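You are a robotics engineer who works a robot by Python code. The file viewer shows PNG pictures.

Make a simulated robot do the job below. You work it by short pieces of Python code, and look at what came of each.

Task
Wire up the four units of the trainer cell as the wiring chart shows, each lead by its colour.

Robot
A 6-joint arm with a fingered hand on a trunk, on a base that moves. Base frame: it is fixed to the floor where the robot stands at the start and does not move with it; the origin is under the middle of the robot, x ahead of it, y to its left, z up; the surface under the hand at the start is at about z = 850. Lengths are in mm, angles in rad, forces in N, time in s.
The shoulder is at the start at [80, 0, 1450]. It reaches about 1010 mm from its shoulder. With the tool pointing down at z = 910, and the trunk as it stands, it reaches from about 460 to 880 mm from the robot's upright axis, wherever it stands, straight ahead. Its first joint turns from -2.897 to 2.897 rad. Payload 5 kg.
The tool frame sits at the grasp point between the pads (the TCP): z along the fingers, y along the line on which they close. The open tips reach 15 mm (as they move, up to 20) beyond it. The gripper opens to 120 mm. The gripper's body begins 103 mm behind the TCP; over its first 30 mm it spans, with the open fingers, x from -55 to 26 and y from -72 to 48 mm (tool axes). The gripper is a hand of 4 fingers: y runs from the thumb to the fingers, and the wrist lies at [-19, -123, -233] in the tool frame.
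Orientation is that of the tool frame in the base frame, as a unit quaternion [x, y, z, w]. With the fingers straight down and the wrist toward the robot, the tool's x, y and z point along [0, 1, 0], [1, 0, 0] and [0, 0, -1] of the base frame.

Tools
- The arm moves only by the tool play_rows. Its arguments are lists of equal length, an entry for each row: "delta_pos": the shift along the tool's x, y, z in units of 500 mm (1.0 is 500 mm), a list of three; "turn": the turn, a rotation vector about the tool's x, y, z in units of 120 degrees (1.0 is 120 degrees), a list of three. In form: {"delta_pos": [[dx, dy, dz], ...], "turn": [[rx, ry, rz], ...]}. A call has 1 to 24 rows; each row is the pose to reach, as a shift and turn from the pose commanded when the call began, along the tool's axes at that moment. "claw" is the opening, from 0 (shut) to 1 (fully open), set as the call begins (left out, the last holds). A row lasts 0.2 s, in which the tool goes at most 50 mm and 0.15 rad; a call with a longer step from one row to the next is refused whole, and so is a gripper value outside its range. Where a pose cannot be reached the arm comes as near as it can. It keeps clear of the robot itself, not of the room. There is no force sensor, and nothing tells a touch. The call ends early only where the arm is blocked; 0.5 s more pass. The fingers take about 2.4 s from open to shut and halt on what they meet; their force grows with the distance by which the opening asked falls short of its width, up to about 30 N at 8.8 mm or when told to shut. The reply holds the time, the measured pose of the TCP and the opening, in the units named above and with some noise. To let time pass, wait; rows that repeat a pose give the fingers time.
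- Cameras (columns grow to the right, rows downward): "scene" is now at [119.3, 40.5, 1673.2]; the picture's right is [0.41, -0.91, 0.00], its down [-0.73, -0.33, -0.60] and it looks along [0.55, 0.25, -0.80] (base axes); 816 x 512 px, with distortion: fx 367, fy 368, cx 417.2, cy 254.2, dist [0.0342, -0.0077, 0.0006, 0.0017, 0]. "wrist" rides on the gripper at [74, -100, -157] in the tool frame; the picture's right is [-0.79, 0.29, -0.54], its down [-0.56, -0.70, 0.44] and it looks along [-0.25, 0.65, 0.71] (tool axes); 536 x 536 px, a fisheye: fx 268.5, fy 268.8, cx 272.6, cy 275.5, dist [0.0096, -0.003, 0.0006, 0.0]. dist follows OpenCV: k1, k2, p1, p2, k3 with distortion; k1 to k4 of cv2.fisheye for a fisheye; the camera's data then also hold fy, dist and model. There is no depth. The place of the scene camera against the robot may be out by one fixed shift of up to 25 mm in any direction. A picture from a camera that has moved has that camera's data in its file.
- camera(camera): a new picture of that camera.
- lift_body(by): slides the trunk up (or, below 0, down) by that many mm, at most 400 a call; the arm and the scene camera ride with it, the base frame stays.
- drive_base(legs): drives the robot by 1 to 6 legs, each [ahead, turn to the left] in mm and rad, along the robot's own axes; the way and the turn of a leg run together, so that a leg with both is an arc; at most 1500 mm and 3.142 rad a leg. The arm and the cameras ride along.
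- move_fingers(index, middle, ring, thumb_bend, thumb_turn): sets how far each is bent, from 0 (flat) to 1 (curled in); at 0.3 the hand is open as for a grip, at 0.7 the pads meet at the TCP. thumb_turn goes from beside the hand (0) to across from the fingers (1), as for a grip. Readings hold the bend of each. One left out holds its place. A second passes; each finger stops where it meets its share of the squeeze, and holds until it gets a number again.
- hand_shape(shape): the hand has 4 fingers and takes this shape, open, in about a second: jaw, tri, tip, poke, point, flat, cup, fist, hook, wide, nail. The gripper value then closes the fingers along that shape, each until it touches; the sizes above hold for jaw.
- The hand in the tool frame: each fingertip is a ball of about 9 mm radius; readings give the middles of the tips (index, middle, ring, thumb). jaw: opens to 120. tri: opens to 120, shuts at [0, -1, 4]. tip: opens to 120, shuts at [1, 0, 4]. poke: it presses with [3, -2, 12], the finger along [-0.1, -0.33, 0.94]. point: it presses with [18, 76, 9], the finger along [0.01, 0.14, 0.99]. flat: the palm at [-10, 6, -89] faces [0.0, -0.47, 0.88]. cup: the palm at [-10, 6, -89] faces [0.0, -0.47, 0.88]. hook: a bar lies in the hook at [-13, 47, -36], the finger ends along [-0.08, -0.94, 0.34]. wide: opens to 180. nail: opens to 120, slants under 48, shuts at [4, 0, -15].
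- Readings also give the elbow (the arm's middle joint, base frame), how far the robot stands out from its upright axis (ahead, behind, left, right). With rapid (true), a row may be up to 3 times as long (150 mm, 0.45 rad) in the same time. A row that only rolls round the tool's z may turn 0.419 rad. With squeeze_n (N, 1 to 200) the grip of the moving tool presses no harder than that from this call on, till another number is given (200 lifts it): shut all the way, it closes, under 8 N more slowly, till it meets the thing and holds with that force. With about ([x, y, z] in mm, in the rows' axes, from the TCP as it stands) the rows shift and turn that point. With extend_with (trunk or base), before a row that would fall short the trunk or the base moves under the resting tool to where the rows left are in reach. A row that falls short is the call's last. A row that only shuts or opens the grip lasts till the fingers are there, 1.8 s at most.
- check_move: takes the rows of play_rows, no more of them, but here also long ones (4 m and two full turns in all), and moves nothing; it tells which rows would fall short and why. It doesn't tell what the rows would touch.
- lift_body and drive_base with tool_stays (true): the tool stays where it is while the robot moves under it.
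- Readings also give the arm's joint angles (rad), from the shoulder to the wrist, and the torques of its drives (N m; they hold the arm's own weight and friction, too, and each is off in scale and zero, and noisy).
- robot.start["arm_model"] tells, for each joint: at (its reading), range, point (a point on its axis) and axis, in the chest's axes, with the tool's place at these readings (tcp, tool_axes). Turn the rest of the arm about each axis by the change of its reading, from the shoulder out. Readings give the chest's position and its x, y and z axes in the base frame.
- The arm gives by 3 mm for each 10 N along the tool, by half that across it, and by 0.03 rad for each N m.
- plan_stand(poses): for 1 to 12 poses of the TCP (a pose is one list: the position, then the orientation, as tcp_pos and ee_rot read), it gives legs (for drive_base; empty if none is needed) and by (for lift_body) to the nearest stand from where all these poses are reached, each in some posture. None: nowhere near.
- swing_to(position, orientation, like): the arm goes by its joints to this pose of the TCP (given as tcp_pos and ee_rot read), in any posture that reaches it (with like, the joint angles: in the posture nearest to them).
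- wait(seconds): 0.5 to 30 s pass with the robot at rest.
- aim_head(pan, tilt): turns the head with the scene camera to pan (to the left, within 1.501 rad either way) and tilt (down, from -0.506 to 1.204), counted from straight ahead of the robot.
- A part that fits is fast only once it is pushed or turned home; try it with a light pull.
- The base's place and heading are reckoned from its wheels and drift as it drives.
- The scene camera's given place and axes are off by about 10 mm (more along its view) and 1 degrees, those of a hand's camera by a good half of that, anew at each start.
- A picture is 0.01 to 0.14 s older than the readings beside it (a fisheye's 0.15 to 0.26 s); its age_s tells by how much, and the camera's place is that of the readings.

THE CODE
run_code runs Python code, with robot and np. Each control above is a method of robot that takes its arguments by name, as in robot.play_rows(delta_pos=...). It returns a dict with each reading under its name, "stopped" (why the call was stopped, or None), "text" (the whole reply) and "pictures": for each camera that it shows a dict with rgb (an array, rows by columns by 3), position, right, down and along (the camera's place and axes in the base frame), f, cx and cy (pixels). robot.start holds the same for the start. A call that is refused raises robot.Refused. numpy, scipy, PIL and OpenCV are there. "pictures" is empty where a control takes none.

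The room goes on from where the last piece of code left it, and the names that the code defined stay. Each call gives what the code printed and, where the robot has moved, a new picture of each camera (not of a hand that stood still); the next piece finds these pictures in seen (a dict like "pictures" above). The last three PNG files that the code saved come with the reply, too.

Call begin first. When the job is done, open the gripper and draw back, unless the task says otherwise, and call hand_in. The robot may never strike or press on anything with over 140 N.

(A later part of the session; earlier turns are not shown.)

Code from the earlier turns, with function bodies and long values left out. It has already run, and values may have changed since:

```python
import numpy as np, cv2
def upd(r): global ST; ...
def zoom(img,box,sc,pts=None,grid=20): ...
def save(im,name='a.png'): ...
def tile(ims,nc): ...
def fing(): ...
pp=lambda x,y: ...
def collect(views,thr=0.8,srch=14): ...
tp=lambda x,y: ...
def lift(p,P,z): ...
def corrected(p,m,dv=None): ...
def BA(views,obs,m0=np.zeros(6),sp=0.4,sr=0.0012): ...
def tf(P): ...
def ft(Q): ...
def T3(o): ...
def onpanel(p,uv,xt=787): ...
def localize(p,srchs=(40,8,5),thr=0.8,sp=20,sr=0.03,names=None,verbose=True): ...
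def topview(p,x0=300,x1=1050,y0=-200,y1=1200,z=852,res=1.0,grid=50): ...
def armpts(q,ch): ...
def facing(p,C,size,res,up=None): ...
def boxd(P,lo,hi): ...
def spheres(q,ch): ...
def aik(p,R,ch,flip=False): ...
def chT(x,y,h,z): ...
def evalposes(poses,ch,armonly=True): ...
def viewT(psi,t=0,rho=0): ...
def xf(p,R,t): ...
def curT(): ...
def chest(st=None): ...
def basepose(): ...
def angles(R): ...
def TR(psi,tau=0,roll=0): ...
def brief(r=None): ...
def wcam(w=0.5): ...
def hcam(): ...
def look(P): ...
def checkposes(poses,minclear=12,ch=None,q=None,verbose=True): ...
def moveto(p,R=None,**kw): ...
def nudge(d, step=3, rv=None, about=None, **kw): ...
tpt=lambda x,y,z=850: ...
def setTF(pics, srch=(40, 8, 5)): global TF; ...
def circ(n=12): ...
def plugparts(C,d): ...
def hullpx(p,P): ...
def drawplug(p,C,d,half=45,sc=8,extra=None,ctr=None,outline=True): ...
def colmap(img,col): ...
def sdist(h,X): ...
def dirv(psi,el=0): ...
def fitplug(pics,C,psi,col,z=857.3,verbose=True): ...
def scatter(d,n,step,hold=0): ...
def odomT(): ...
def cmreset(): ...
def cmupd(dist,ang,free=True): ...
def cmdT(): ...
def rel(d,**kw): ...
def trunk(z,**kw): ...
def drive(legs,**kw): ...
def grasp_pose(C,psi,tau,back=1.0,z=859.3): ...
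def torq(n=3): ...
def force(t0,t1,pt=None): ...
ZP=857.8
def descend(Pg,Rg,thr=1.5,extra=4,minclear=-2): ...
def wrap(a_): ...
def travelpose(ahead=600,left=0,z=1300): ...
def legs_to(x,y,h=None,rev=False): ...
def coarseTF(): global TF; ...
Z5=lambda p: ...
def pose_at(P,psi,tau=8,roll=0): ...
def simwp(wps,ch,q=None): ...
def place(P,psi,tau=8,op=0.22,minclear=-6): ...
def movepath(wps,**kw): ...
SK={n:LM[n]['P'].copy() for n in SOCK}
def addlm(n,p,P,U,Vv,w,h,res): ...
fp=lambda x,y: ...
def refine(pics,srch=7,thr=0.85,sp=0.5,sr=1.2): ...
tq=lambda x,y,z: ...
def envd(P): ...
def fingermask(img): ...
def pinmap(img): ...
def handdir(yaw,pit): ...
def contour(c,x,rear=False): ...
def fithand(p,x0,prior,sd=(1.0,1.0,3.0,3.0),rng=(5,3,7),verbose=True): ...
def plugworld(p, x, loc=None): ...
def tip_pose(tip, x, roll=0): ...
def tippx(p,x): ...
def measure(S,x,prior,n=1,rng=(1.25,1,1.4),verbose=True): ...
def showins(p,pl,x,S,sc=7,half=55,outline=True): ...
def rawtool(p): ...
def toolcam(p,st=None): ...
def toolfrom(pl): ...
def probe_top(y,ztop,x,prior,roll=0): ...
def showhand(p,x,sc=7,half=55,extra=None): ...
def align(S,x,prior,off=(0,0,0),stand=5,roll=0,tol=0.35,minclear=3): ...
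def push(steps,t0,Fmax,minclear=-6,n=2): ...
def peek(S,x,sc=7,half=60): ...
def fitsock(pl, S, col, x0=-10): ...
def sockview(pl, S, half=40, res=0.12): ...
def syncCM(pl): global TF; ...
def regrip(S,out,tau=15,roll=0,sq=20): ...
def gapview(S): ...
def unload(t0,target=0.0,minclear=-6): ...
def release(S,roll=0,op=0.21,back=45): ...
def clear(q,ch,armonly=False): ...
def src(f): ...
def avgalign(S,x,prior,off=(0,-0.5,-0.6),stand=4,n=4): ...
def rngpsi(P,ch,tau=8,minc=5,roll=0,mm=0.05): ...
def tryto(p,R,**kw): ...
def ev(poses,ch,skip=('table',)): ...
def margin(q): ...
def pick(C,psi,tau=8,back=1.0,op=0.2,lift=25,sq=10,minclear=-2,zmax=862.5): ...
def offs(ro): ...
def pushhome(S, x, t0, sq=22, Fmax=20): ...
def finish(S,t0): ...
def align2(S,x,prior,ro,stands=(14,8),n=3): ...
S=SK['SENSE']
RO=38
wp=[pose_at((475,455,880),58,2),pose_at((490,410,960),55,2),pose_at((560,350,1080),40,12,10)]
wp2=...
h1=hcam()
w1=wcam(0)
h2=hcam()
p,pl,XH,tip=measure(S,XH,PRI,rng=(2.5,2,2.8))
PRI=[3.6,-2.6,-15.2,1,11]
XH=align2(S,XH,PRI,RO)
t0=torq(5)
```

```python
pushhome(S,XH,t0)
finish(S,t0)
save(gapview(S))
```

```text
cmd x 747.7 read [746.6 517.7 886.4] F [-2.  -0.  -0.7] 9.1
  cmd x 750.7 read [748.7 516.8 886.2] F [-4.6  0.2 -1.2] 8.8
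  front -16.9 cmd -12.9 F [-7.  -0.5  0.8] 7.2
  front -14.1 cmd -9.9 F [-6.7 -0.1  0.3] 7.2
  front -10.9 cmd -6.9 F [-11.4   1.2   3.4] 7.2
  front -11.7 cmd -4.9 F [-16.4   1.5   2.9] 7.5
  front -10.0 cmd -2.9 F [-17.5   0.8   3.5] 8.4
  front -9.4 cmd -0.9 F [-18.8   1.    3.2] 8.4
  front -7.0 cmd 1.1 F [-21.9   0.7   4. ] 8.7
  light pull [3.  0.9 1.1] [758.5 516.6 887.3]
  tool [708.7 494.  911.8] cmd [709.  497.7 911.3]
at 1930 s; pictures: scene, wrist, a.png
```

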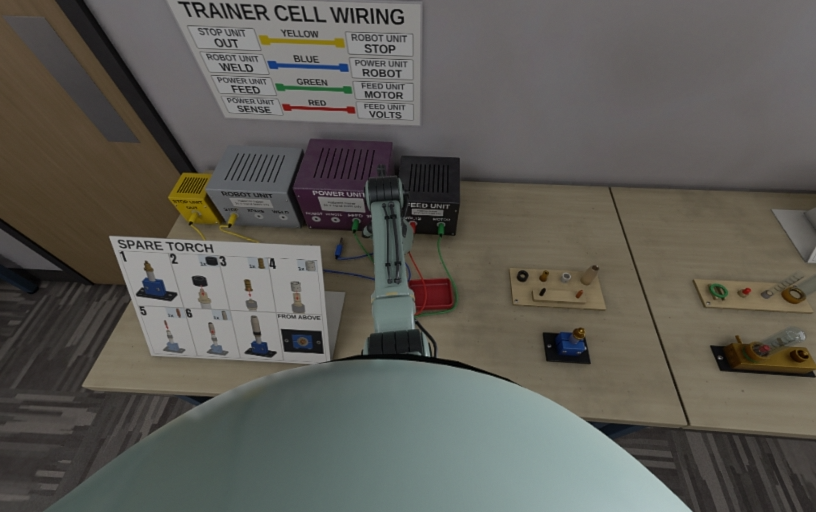

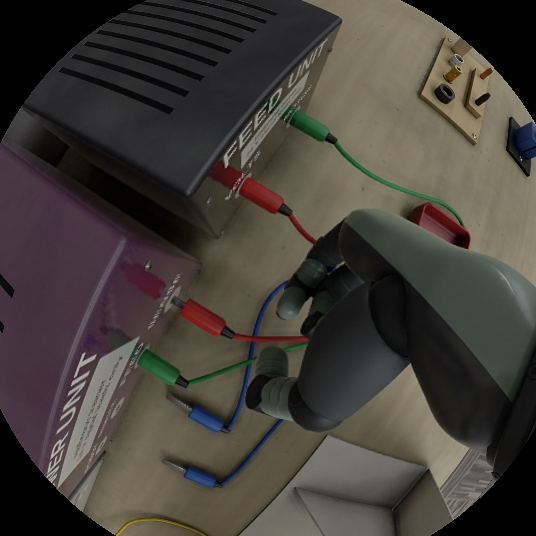

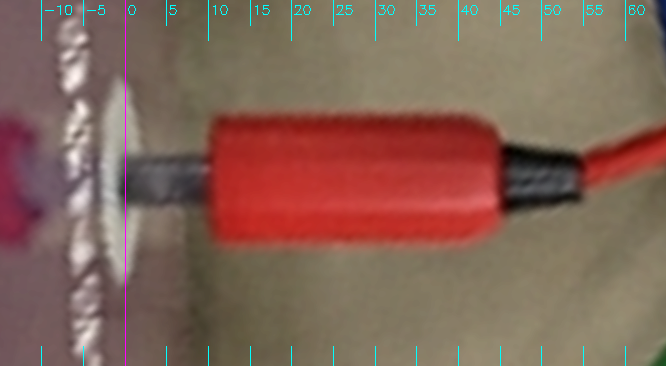

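```python
regrip(S,34,tau=13,roll=RO,sq=24)
t0=torq(5); x0=np.mean([curT()[0][0]]); print(x0)
ok=push([2,2,1.5,1.5,1.5,1.5,1.5],t0,20,minclear=-8,n=3)
w=wcam(); save(Z5(w))
```

```text
loc n 4 med 0.09 out 0 d [ 1.303 -1.284  1.25   0.844  0.68  -1.334] sd [0.1 0.1 0.1 0.7 0.6 0.4]
  sync [ 1.3 -3.7 -0.9]
nail 9.1 [0.74, 1.0, 1.0, 0.48, 1.0] [[8.1, 12.4, -15.1], [-10.8, -3.3, -68.8], [-33.4, -5.5, -77.5], [3.3, -15.6, -16.9]]
751.2300755384986
  cmd x 754.6 read [751.5 519.1 885.5] F [-1.8  0.6 -0.3] 8.9
  cmd x 756.6 read [751.2 521.  885.4] F [-3.6  0.4 -0.3] 8.9
  cmd x 758.1 read [752.7 520.7 884.8] F [-6.4  0.2  0.1] 8.9
  cmd x 759.6 read [753.  520.6 885.1] F [-7.2 -0.  -0. ] 8.9
  cmd x 761.1 read [754.9 521.1 885.8] F [-6.4 -0.2 -0.5] 9.0
  cmd x 762.6 read [757.1 520.9 886.1] F [-6.4  0.1 -0.2] 9.2
  cmd x 764.1 read [759.3 520.7 885.5] F [-5.7  0.2 -1.2] 9.3
at 1952 s; pictures: scene, wrist, a.png
```

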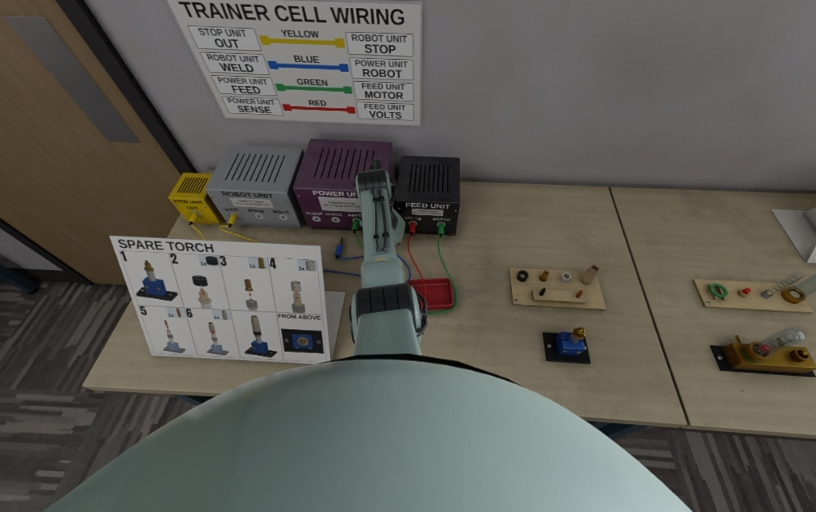

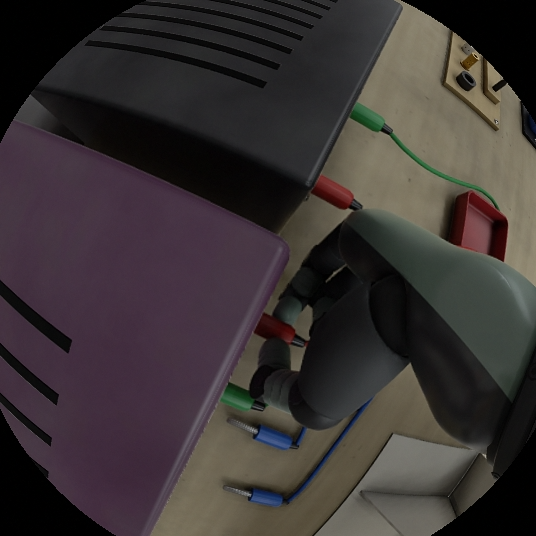

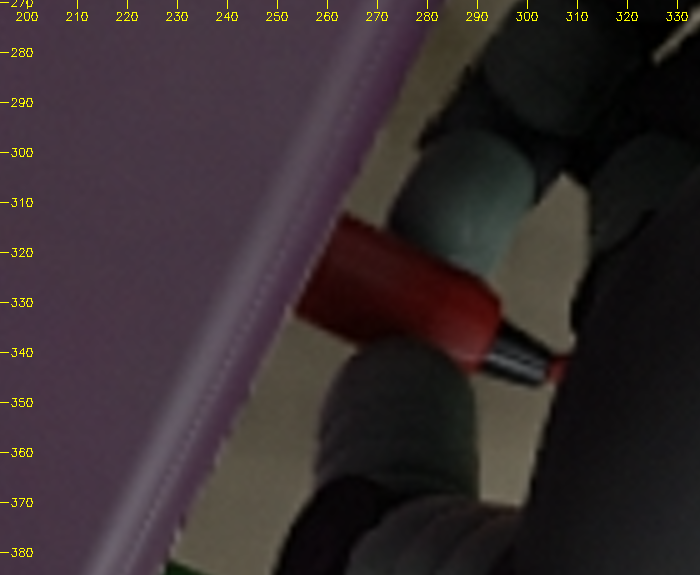

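```python
ok=push([1.5]*9,t0,12.5,minclear=-8,n=3)
if not ok:
    finish(S,t0); save(gapview(S))
```

```text
cmd x 765.6 read [758.8 521.2 886.1] F [-6.2  0.3 -0.3] 8.8
  cmd x 767.1 read [760.4 522.8 886.6] F [-6.   0.3 -0.8] 8.8
  cmd x 768.6 read [762.6 521.3 884.6] F [-6.8  0.1 -0.5] 8.8
  cmd x 770.1 read [762.7 521.1 884.6] F [-10.   -0.6  -1.2] 9.0
  cmd x 771.6 read [763.  521.2 884.4] F [-13.4  -0.5   1.1] 9.6
  light pull [ 4.6 -0.1 -3.3] [761.3 521.  885.7]
  tool [711.7 496.8 911.7] cmd [713.4 498.3 911. ]
at 1979 s; pictures: scene, wrist, a.png
```

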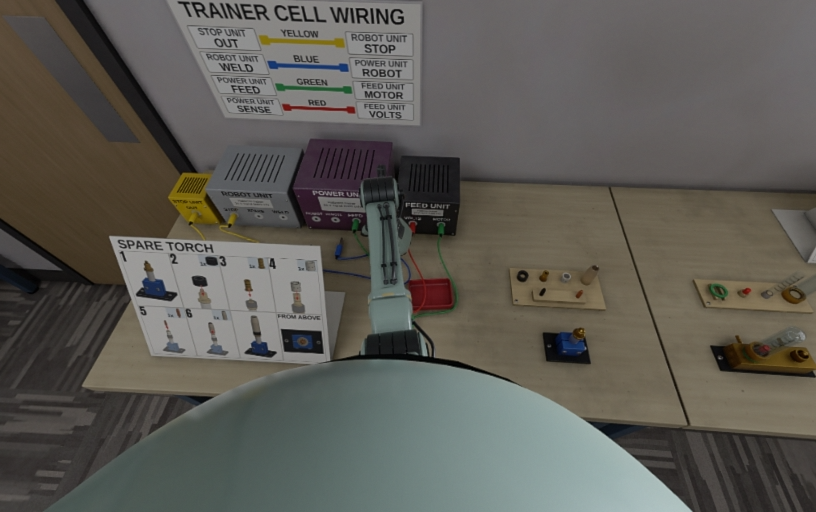

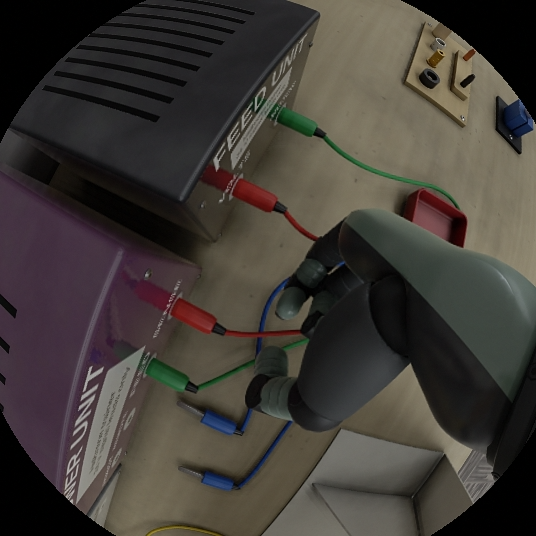

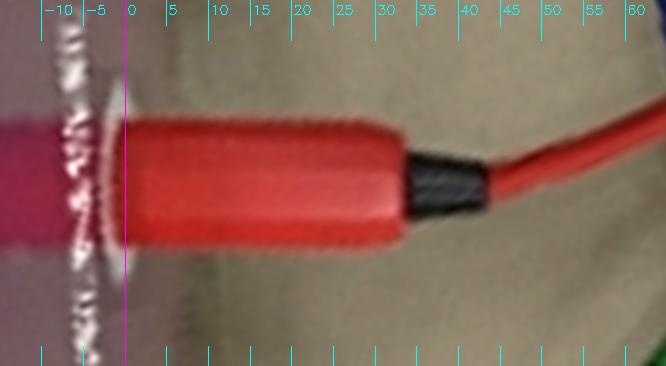

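```python
ims=[]
p=wcam(); pl=localize(p,(4,3),sp=1.0,sr=0.002)
for n in ('FEED','SENSE','VOLTS','MOTOR'): ims.append(np.clip(sockview(pl,SK[n])*1.7,0,255).astype(np.uint8))
save(tile(ims,2),'g.png')
movepath([pose_at((700,480,1010),5,15,35),pose_at((660,420,1030),45,10,15),pose_at((620,380,1020),100,8)],step=25,minclear=5)
wa=wcam(); pa=localize(wa,(4,3),sp=1.0,sr=0.002) or wa
b2=fitplug([pa],(680,687),3,'b',z=ZP); b1=fitplug([pa],(710,610),-2,'b',z=ZP)
chL=chT(628,1470,-np.pi/2,1340)
print([ev([grasp_pose(b[0],0,13,back=4,z=z) for z in (858.5,900)],chL) for b in (b1,b2)])
print([ev([pose_at(SK[n]-[dx,0,0],0,13,0) for dx in (20,75)],chL) for n in ('ROBOT','WELD')])
save(topview(pa,440,800,250,800,856,0.6))
```

```text
loc n 10 med 0.19 out 0 d [ 0.052 -1.105  0.091  0.724 -0.258  1.778] sd [0.1 0.1 0.1 0.6 0.7 0.4]
loc n 28 med 0.04 out 0 d [ 0.786 -1.282  1.56  -1.014  0.297  1.416] sd [0.2 0.2 0.2 0.3 0.5 0.3]
plug b [680.9 687.6   3.3] rms 0.13
plug b [710.3 609.5  -1.5] rms 0.23
[((26.4, 'power', 'hand15'), 0.55), ((4.3, 'sign', 'wrist'), 0.7)]
[((7.2, 'power', 'hand9'), 0.73), ((7.2, 'robot', 'hand9'), 0.58)]
at 1985 s; pictures: scene, wrist, g.png, a.png
```

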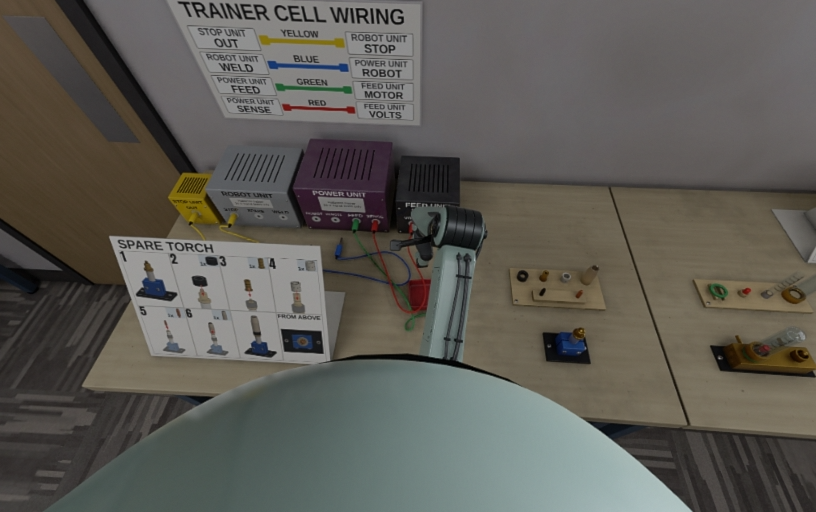

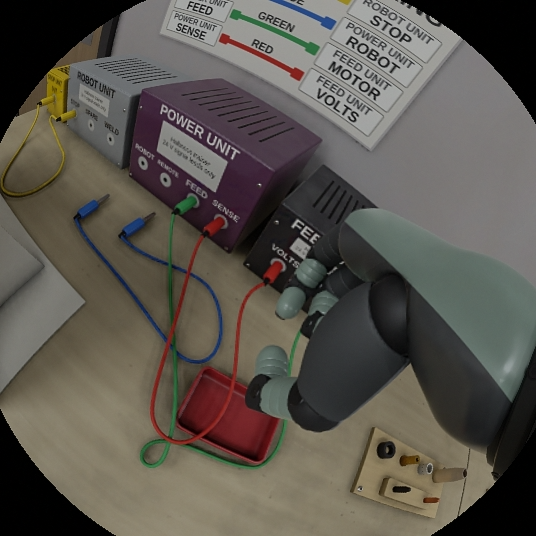

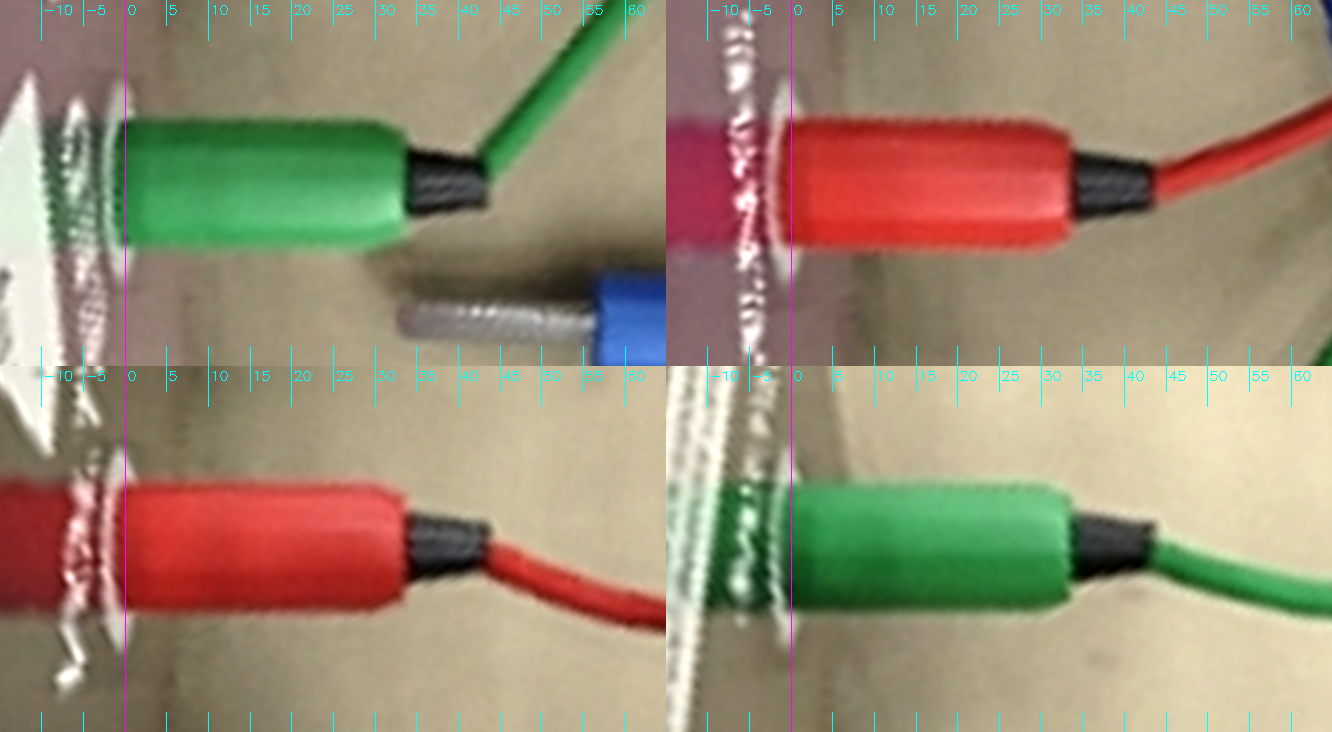

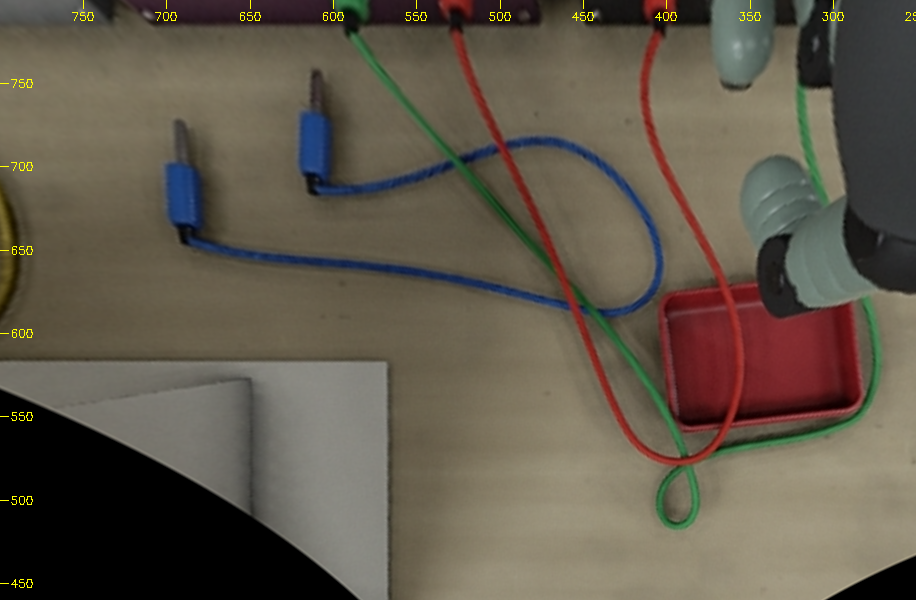

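```python
trunk(1555,tool_stays=True)
moveto(*travelpose(600,0,1270),step=30,minclear=8); brief()
drive([[-130,0]]); drive([[0,wrap(-np.pi/2-basepose()[2])]]); brief()
drive(legs_to(-120,1000,None,rev=True)); 
look((790,700,950)); coarseTF(); brief()
upd(robot.aim_head(pan=0.0,tilt=0.9))
```

```text
t 1989.6 tcp [ 612.6  352.7 1271. ] psi,tau,roll [ 89.7   5.1 -19.8] q [0.129, 0.227, 0.0, 2.402, 0.176, -1.642, -0.005] grip 25.6 base [  11.82  357.61   -0.   1554.74]
t 1998.9 tcp [-135.6 -242.2 1269.5] psi,tau,roll [ -1.1   4.9 -19.8] q [0.129, 0.227, 0.0, 2.4, 0.176, -1.641, -0.007] grip 25.6 base [-120.39  360.46   -1.59 1555.86]
loc n 47 med 0.1 out 1 d [-11.372 -10.174  -0.838   0.016  -1.734  16.527] sd [1.  1.4 1.4 0.8 1.3 0.9]
t 2006.9 tcp [-122.5  398.  1268.9] psi,tau,roll [  1.1   4.9 -19.9] q [0.129, 0.227, 0.0, 2.4, 0.176, -1.641, -0.007] grip 25.6 base [-132.71 1000.56   -1.55 1556.09]
at 2009 s; pictures: scene, wrist
```

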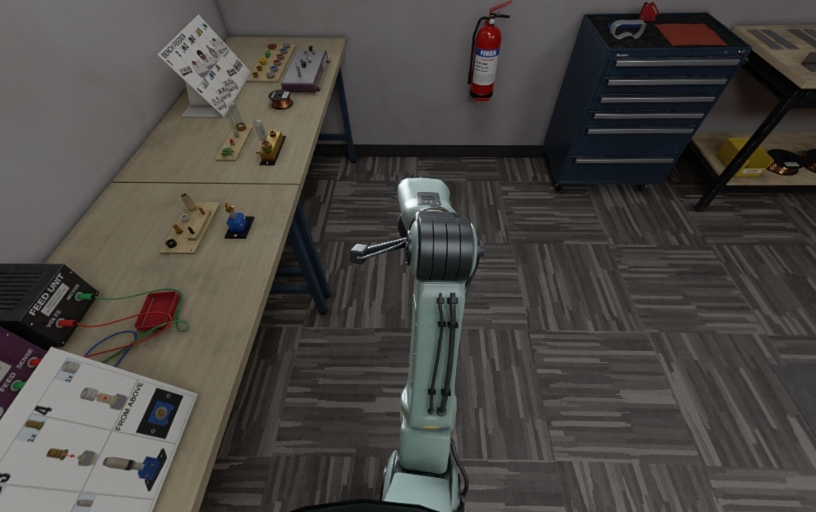

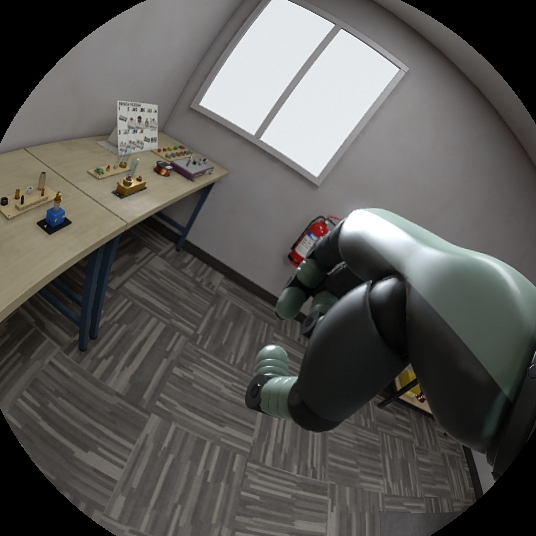

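```python
drive(legs_to(-120,1620,None,rev=True)); look((790,700,950)); coarseTF(); brief()
drive(legs_to(250,1640,None,rev=True)); brief()
drive(legs_to(550,1650,None,rev=True)); brief()
look((790,700,950))
```

```text
loc n 30 med 0.09 out 0 d [-11.701 -16.751   0.144   0.78   -2.807   0.176] sd [1.9 1.8 2.4 1.3 1.7 1.4]
t 2015.9 tcp [-139.1 1022.8 1270.1] psi,tau,roll [ -1.4   5.  -20. ] q [0.129, 0.227, 0.0, 2.4, 0.176, -1.641, -0.007] grip 25.6 base [-124.19 1624.49   -1.59 1555.52]
t 2025.0 tcp [-347.5 1630.8 1268.9] psi,tau,roll [-90.8   4.9 -19.9] q [0.129, 0.227, 0.0, 2.402, 0.176, -1.641, -0.007] grip 25.6 base [ 255.03 1619.24    3.13 1555.17]
t 2029.8 tcp [ -48.1 1592.9 1269.7] psi,tau,roll [-84.1   4.9 -19.9] q [0.129, 0.227, 0.0, 2.402, 0.175, -1.641, -0.005] grip 25.6 base [ 549.96 1651.05   -3.04 1556.55]
at 2031 s; pictures: scene, wrist
```

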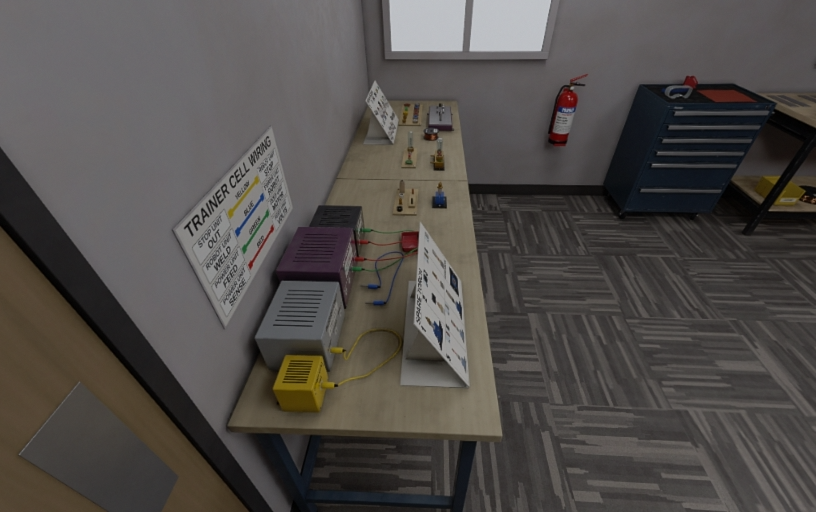

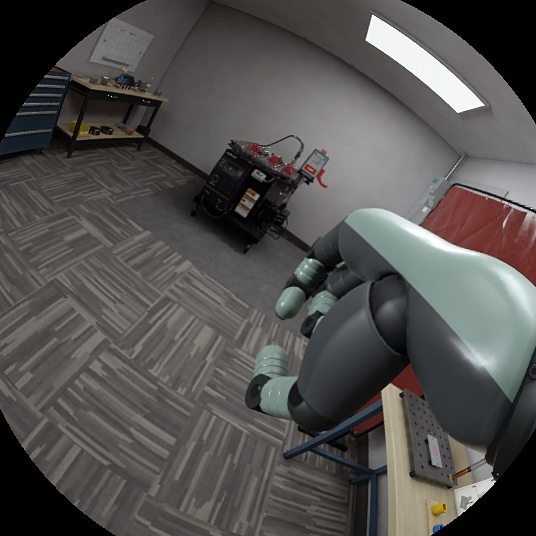

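```python
coarseTF(); brief()
drive([[0,wrap(np.radians(-75)-basepose()[2])]]); look((790,700,950)); coarseTF(); brief()
w=wcam(); q=localize(w,(60,10,5),sp=40,sr=0.04)
```

```text
loc n 23 med 0.11 out 0 d [-6.437  7.536  3.543  2.045  0.753 20.159] sd [1.  0.8 1.  0.9 0.9 0.7]
t 2031.2 tcp [ -55.5 1589.1 1269.8] psi,tau,roll [-82.9   4.9 -19.9] q [0.129, 0.227, 0.0, 2.402, 0.175, -1.641, -0.005] grip 25.6 base [ 541.22 1659.25   -3.02 1556.55]
loc n 20 med 0.11 out 0 d [ -3.987  -0.458   2.626   1.661   0.775 -42.028] sd [1.1 0.8 1.  0.9 1.  0.8]
t 2040.1 tcp [ 718.9 1084.8 1269.1] psi,tau,roll [ 17.3   4.8 -19.8] q [0.129, 0.225, 0.0, 2.4, 0.176, -1.637, -0.007] grip 25.6 base [ 543.14 1660.07   -1.27 1556.55]
loc n 17 med 0.1 out 0 d [ 3.636 18.643 -0.961  0.583 -0.415 -1.628] sd [0.5 0.4 0.6 1.  0.9 0.8]
at 2041 s; pictures: scene, wrist
```

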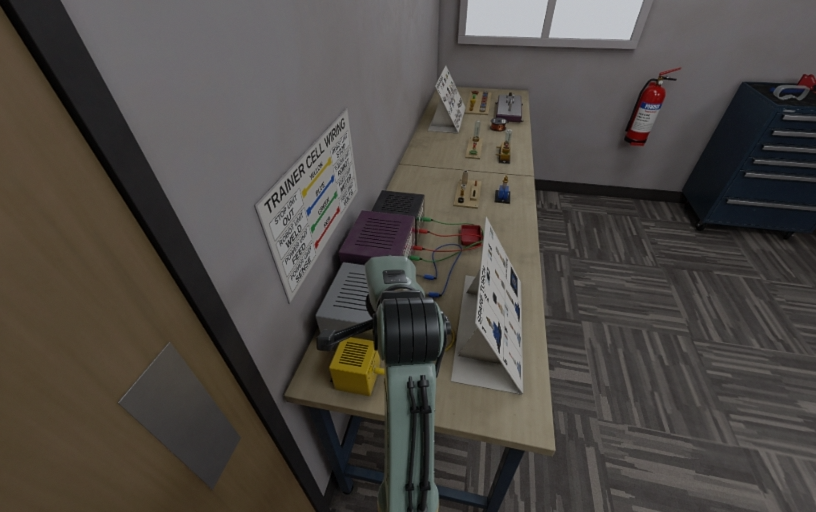

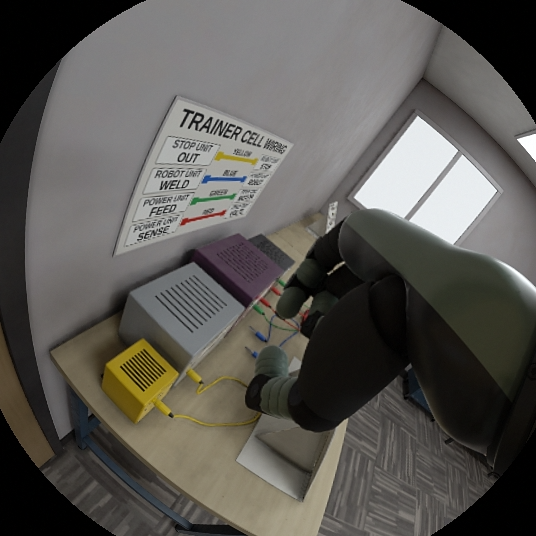

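```python
setTF([w],(40,10,5)); brief()
bp=basepose(); D=(bp[1]-1482)/-np.sin(bp[2]); print(D, bp[0]+D*np.cos(bp[2]))
drive([[D,0]]); drive([[0,wrap(-np.pi/2-basepose()[2])]]); brief()
w1=wcam()
moveto(np.array([690,850,1100.]),TR(5,8,-5),step=30,minclear=8)
w2=wcam()
pics=setTF([w1,w2],(40,10,5)); brief(); look((720,700,900))
```

```text
loc n 17 med 0.1 out 0 d [ 3.635 18.642 -0.96   0.584 -0.414 -1.626] sd [0.5 0.4 0.6 1.  0.9 0.8]
TF step [ 3.745 18.548 -0.566  0.457 -0.072 -1.687] per view [[-0.0, 0.0, -0.2, 0.5, -0.1, 0.0]]
t 2040.6 tcp [ 722.4 1103.4 1268.5] psi,tau,roll [ 17.2   4.8 -19.8] q [0.129, 0.225, 0.0, 2.4, 0.176, -1.637, -0.007] grip 25.6 base [ 547.59 1678.86   -1.27 1556.16]
206.10594494885694 608.6175515418961
t 2047.3 tcp [ 606.1  881.8 1268.2] psi,tau,roll [ -0.1   4.9 -19.9] q [0.129, 0.225, 0.0, 2.398, 0.176, -1.635, -0.007] grip 25.6 base [ 608.95 1482.55   -1.57 1555.87]
loc n 19 med 0.1 out 0 d [-0.897  1.648  1.149  0.046  1.068  4.488] sd [0.4 0.4 0.6 1.  0.9 0.7]
loc n 16 med 0.12 out 1 d [ 0.68   3.561  0.817  0.457 -0.596  3.196] sd [0.3 0.2 0.3 0.7 1.  0.6]
TF step [-0.107  2.708  0.766  0.294 -0.117  3.929] per view [[-0.5, -0.6, 0.3, -0.5, 1.1, -0.0], [0.5, 0.6, 0.0, 0.3, -0.9, -0.4]]
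t 2050.7 tcp [ 689.5  850.4 1100.2] psi,tau,roll [ 5.3  7.9 -5.2] q [-0.038, 0.183, 0.0, 1.969, 0.147, -1.417, 0.023] grip 25.6 base [ 607.07 1484.71   -1.57 1556.77]
at 2052 s; pictures: scene, wrist
```

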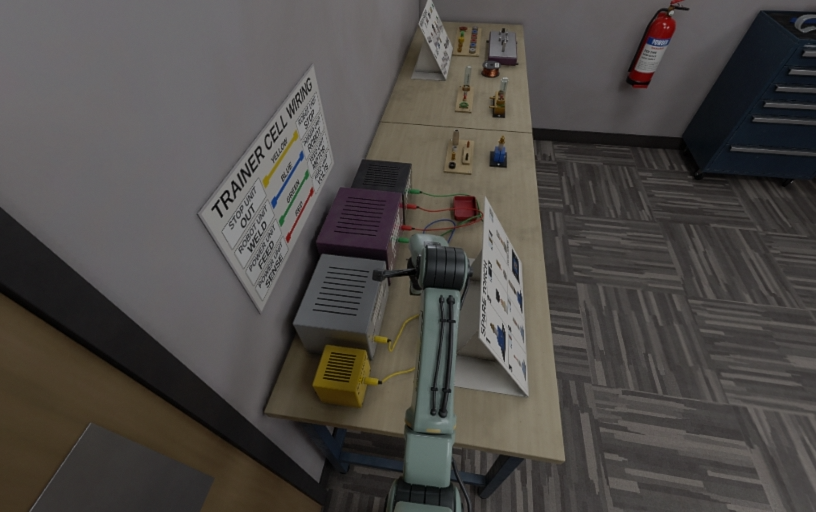

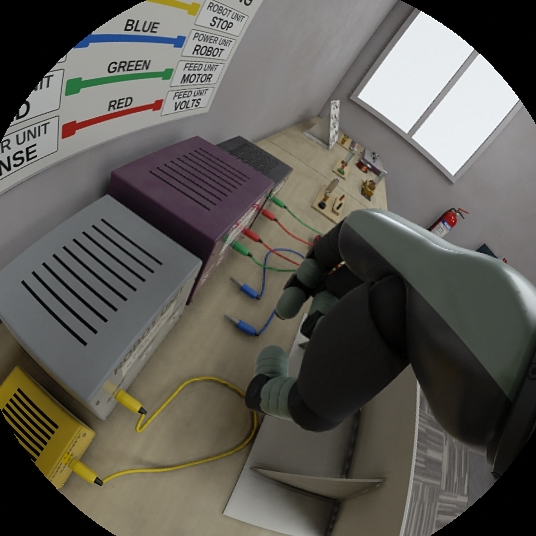

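```python
b2=fitplug(pics[1:],(680,687),3,'b',z=ZP); b1=fitplug(pics[1:],(710,610),-2,'b',z=ZP)
bp=basepose()
for z in (1300,1340,1380):
    ch=chT(bp[0],bp[1],bp[2],z); print(z)
    print('  b1',ev([grasp_pose(b1[0],0,13,back=4,z=zz) for zz in (858.5,900)],ch),'b2',[ev([grasp_pose(b2[0],-3,t,back=4,z=zz) for zz in (858.5,900)],ch) for t in (8,11)])
    print('  ',[ev([pose_at(SK[n]-[dx,0,0],0,13,0) for dx in (20,75)],ch) for n in ('ROBOT','WELD')],'now',ev([curT()],ch), ev([pose_at((710,700,980),0,12)],ch))
```

```text
plug b [680.1 687.8   3.3] rms 0.11
plug b [709.6 609.6  -3.4] rms 0.17
1300
  b1 ((27.0, 'power', 'hand15'), 0.55) b2 [((28.2, 'sign', 'wrist'), 0.63), ((17.2, 'sign', 'wrist'), 0.64)]
   [((7.2, 'power', 'hand9'), 0.67), ((7.3, 'robot', 'hand9'), 0.5)] now ((49.1, 'sign', 'elbow'), -0.1) ((42.8, 'sign', 'fore'), 0.44)
1340
  b1 ((27.0, 'power', 'hand15'), 0.42) b2 [((28.2, 'sign', 'wrist'), 0.72), ((17.2, 'sign', 'wrist'), 0.73)]
   [((7.2, 'power', 'hand9'), 0.77), ((7.2, 'robot', 'hand9'), 0.6)] now ((61.4, 'sign', 'fore'), 0.0) ((41.5, 'sign', 'fore'), 0.53)
1380
  b1 ((25.9, 'sign', 'elbow'), 0.2) b2 [((28.2, 'sign', 'wrist'), 0.82), ((17.2, 'sign', 'wrist'), 0.83)]
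   [((7.2, 'power', 'hand9'), 0.86), ((7.2, 'robot', 'hand9'), 0.63)] now ((75.8, 'sign', 'fore'), 0.1) ((39.4, 'sign', 'fore'), 0.62)
at 2052 s; pictures: none, as the robot has not moved
```

```python
moveto(*pose_at((712,790,1010),0,12),step=25,minclear=8)
trunk(1345,tool_stays=True); brief()
moveto(*pose_at((705,660,950),0,13),step=20,minclear=5)
w=wcam(); pl=localize(w,(4,3),sp=1.0,sr=0.002) or w; e=toolfrom(pl)[0]-cmdT()[0]; print(e)
b1=fitplug([pl],(710,610),-2,'b',z=ZP); look((720,700,900))
save(topview(pl,600,800,480,760,857,0.4))
```

```text
t 2057.9 tcp [711.4 791.8 995.3] psi,tau,roll [ 0.2 12.1  0.1] q [-0.068, 0.49, 0.0, 1.866, 0.129, -1.689, 0.199] grip 25.6 base [ 607.63 1486.8    -1.57 1346.97]
loc n 7 med 0.23 out 1 d [1.721 0.256 0.073 0.413 1.747 0.495] sd [0.2 0.2 0.1 0.8 1.  1. ]
[ 0.102 -1.341  0.08 ]
plug b [709.6 609.4  -1.8] rms 0.09
at 2062 s; pictures: scene, wrist, a.png
```

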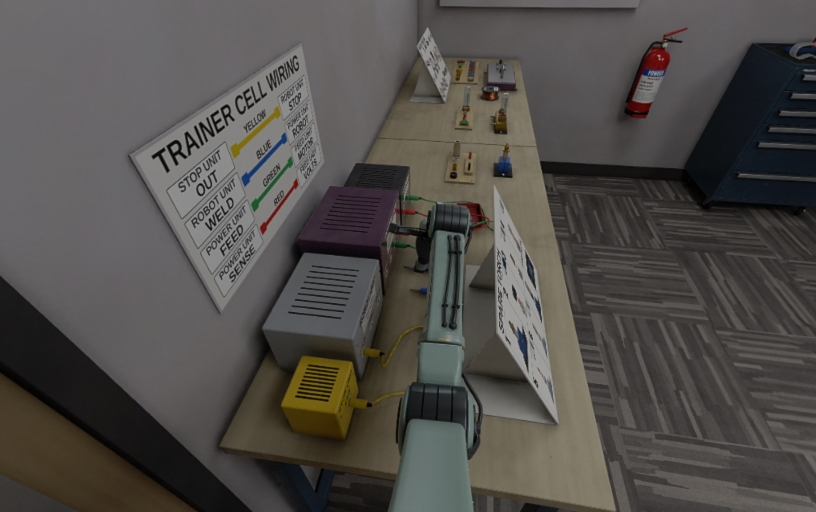

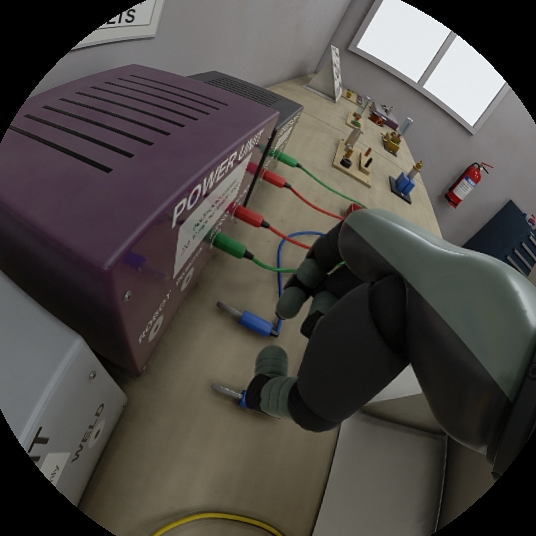

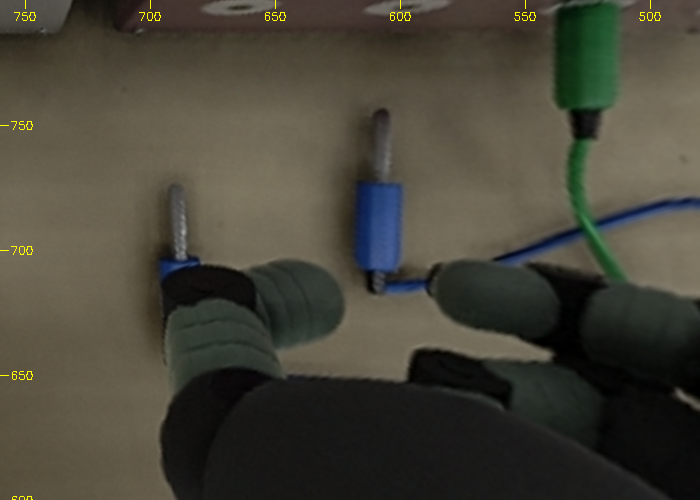

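```python
ok=pick(b1[0]-[0,0.7*e[1],0],0,13,back=4.5,op=0.2,lift=18,minclear=-3)
PRI=[3.6,-2.6,-15.2,-2,13]
p=wcam(); XH=fithand(p,[8.5,-2.6,-14,0,13],PRI); i0=showhand(p,XH)
S=SK['ROBOT']; RO=0
if ok:
    movepath([pose_at((706,640,895),0,13),tip_pose(S-[25,0,0],XH,RO)],step=6,astep=0.05,minclear=0)
    p,pl,XH,tip=measure(S,XH,PRI,rng=(2.5,2,2.8)); brief()
    save(tile([i0,showins(p,pl,XH,S)],2))
```

```text
touch: ball z 857.9 F [ 0.5 -0.3  2.2] xy err [-0.1  0.2]
nail 9.4 [0.74, 0.99, 1.0, 0.48, 1.0] [[5.2, 11.8, -13.5], [-11.0, -2.8, -66.4], [-32.6, -5.8, -74.9], [2.4, -17.8, -16.0]]
hand fit [  8.6  -4.1 -13.4  -2.8  13.2] tip [54.3 -6.3 -2.7] px [[246.7, 321.2], [205.2, 302.7]]
loc n 6 med 0.15 out 0 d [-0.045  0.592 -0.723  2.54   2.028  6.717] sd [0.2 0.2 0.2 1.6 1.4 0.9]
hand fit [  8.6  -4.  -13.4  -2.5  13.3] tip [54.3 -6.  -2.6] px [[246.7, 321.0], [205.5, 302.4]]
  tip-socket [-24.6  -0.6  -1.6] front [-54.6  -0.5  -1.5] dir deg [-0.2 -0.2]
t 2083.6 tcp [709.2 676.8 883.3] psi,tau,roll [-3.  13.2 -0. ] q [-0.056, 0.625, 0.0, 1.26, 0.122, -1.213, 0.185] grip 9.0 base [ 608.12 1485.08   -1.57 1345.47]
at 2084 s; pictures: scene, wrist, pick.png, a.png
```

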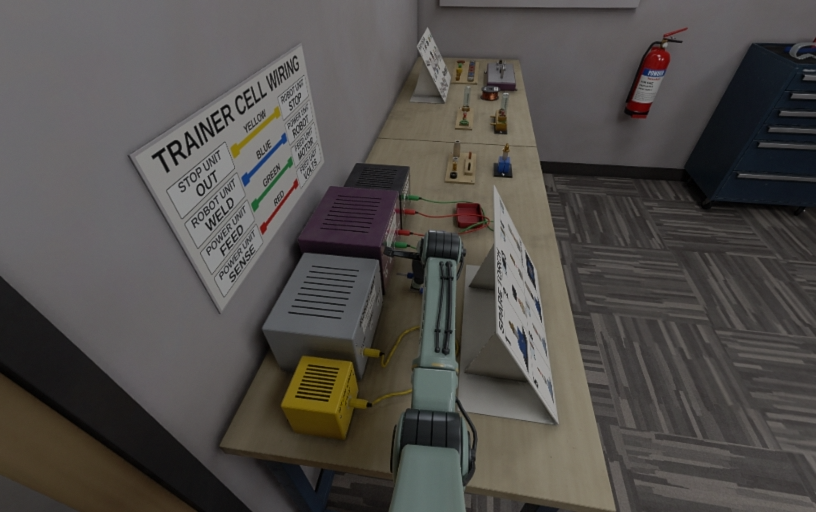

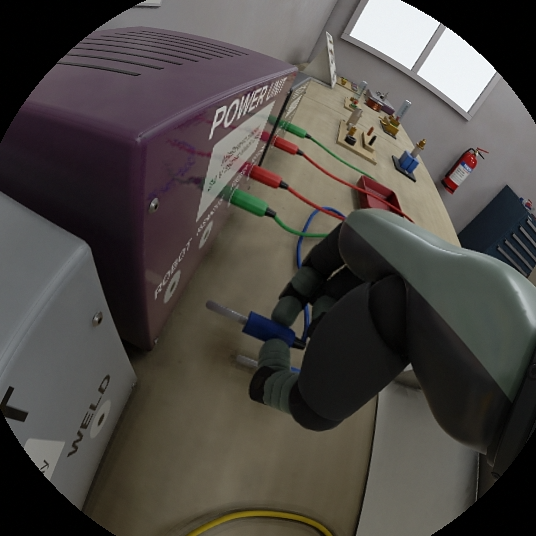

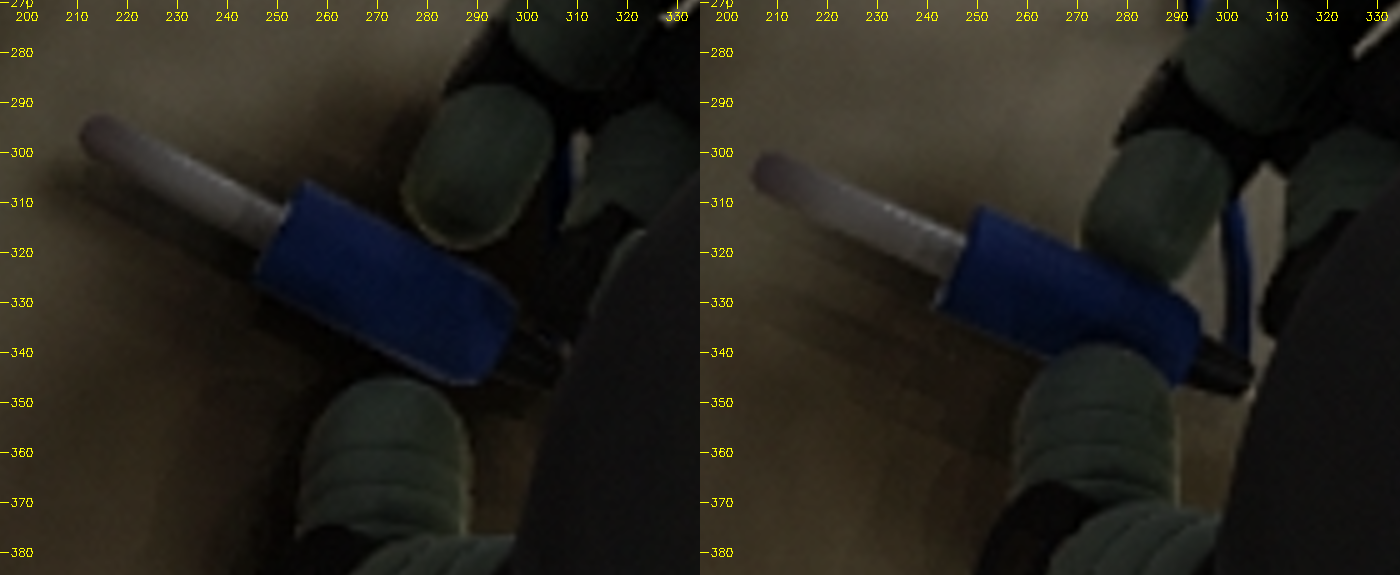

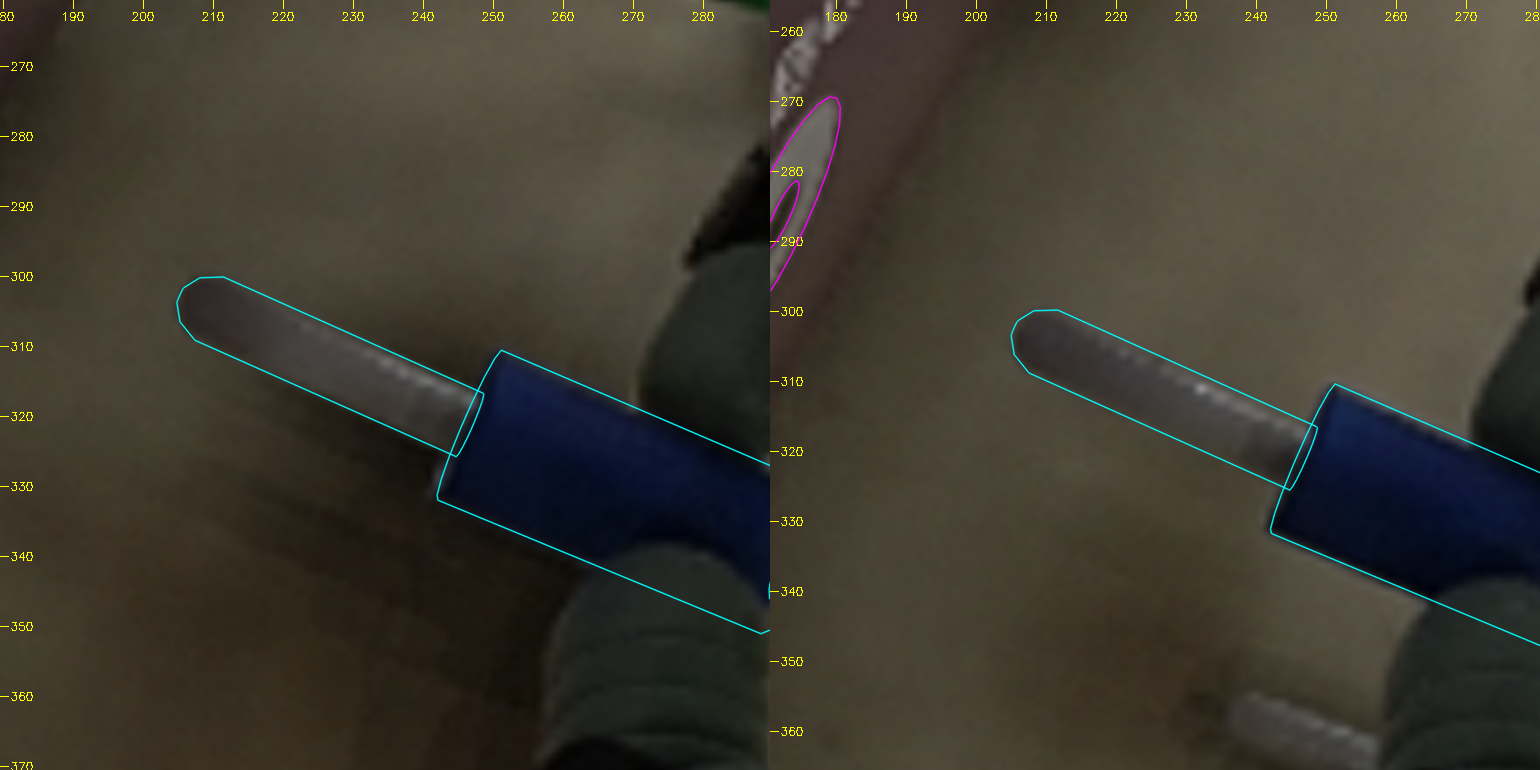

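```python
XH=align2(S,XH,PRI,RO,stands=(16,9))
t0=torq(5)
ok=push([5,2,2,1.5,1.5,2,2],t0,2.5)
save(peek(S,XH))
```

```text
tip-socket [[-24.4, -3.7, 0.1], [-24.3, -3.5, 0.4], [-24.3, -2.7, 0.1]] corr [8.3 4.  0.5] x [  9.2  -3.9 -13.3  -0.6  12.1]
  tip-socket [[-15.9, -0.6, 0.1], [-16.0, -0.8, 0.1], [-16.0, -0.8, 0.1]] corr [7.  1.3 0.5] x [  9.1  -3.7 -13.4  -1.2  12.5]
too few 1
too few 1
too few 1
no fix
  cmd x 729.8 read [728.9 680.4 885.2] F [-0.2  0.7  0.8] 9.1
  cmd x 731.8 read [731.4 681.3 883.9] F [-0.1  0.6  0.4] 9.1
  cmd x 733.8 read [731.9 680.8 885.3] F [0.  0.1 0. ] 9.4
  cmd x 735.3 read [734.3 679.5 883.7] F [-1.   0.6  0.4] 9.0
  cmd x 736.8 read [735.3 679.4 885.2] F [-2.6  0.4  0.3] 9.2
too few 0
  model front [-30.4   0.9   2.4] tool [733.7 677.6 886.9]
at 2099 s; pictures: scene, wrist, a.png
```

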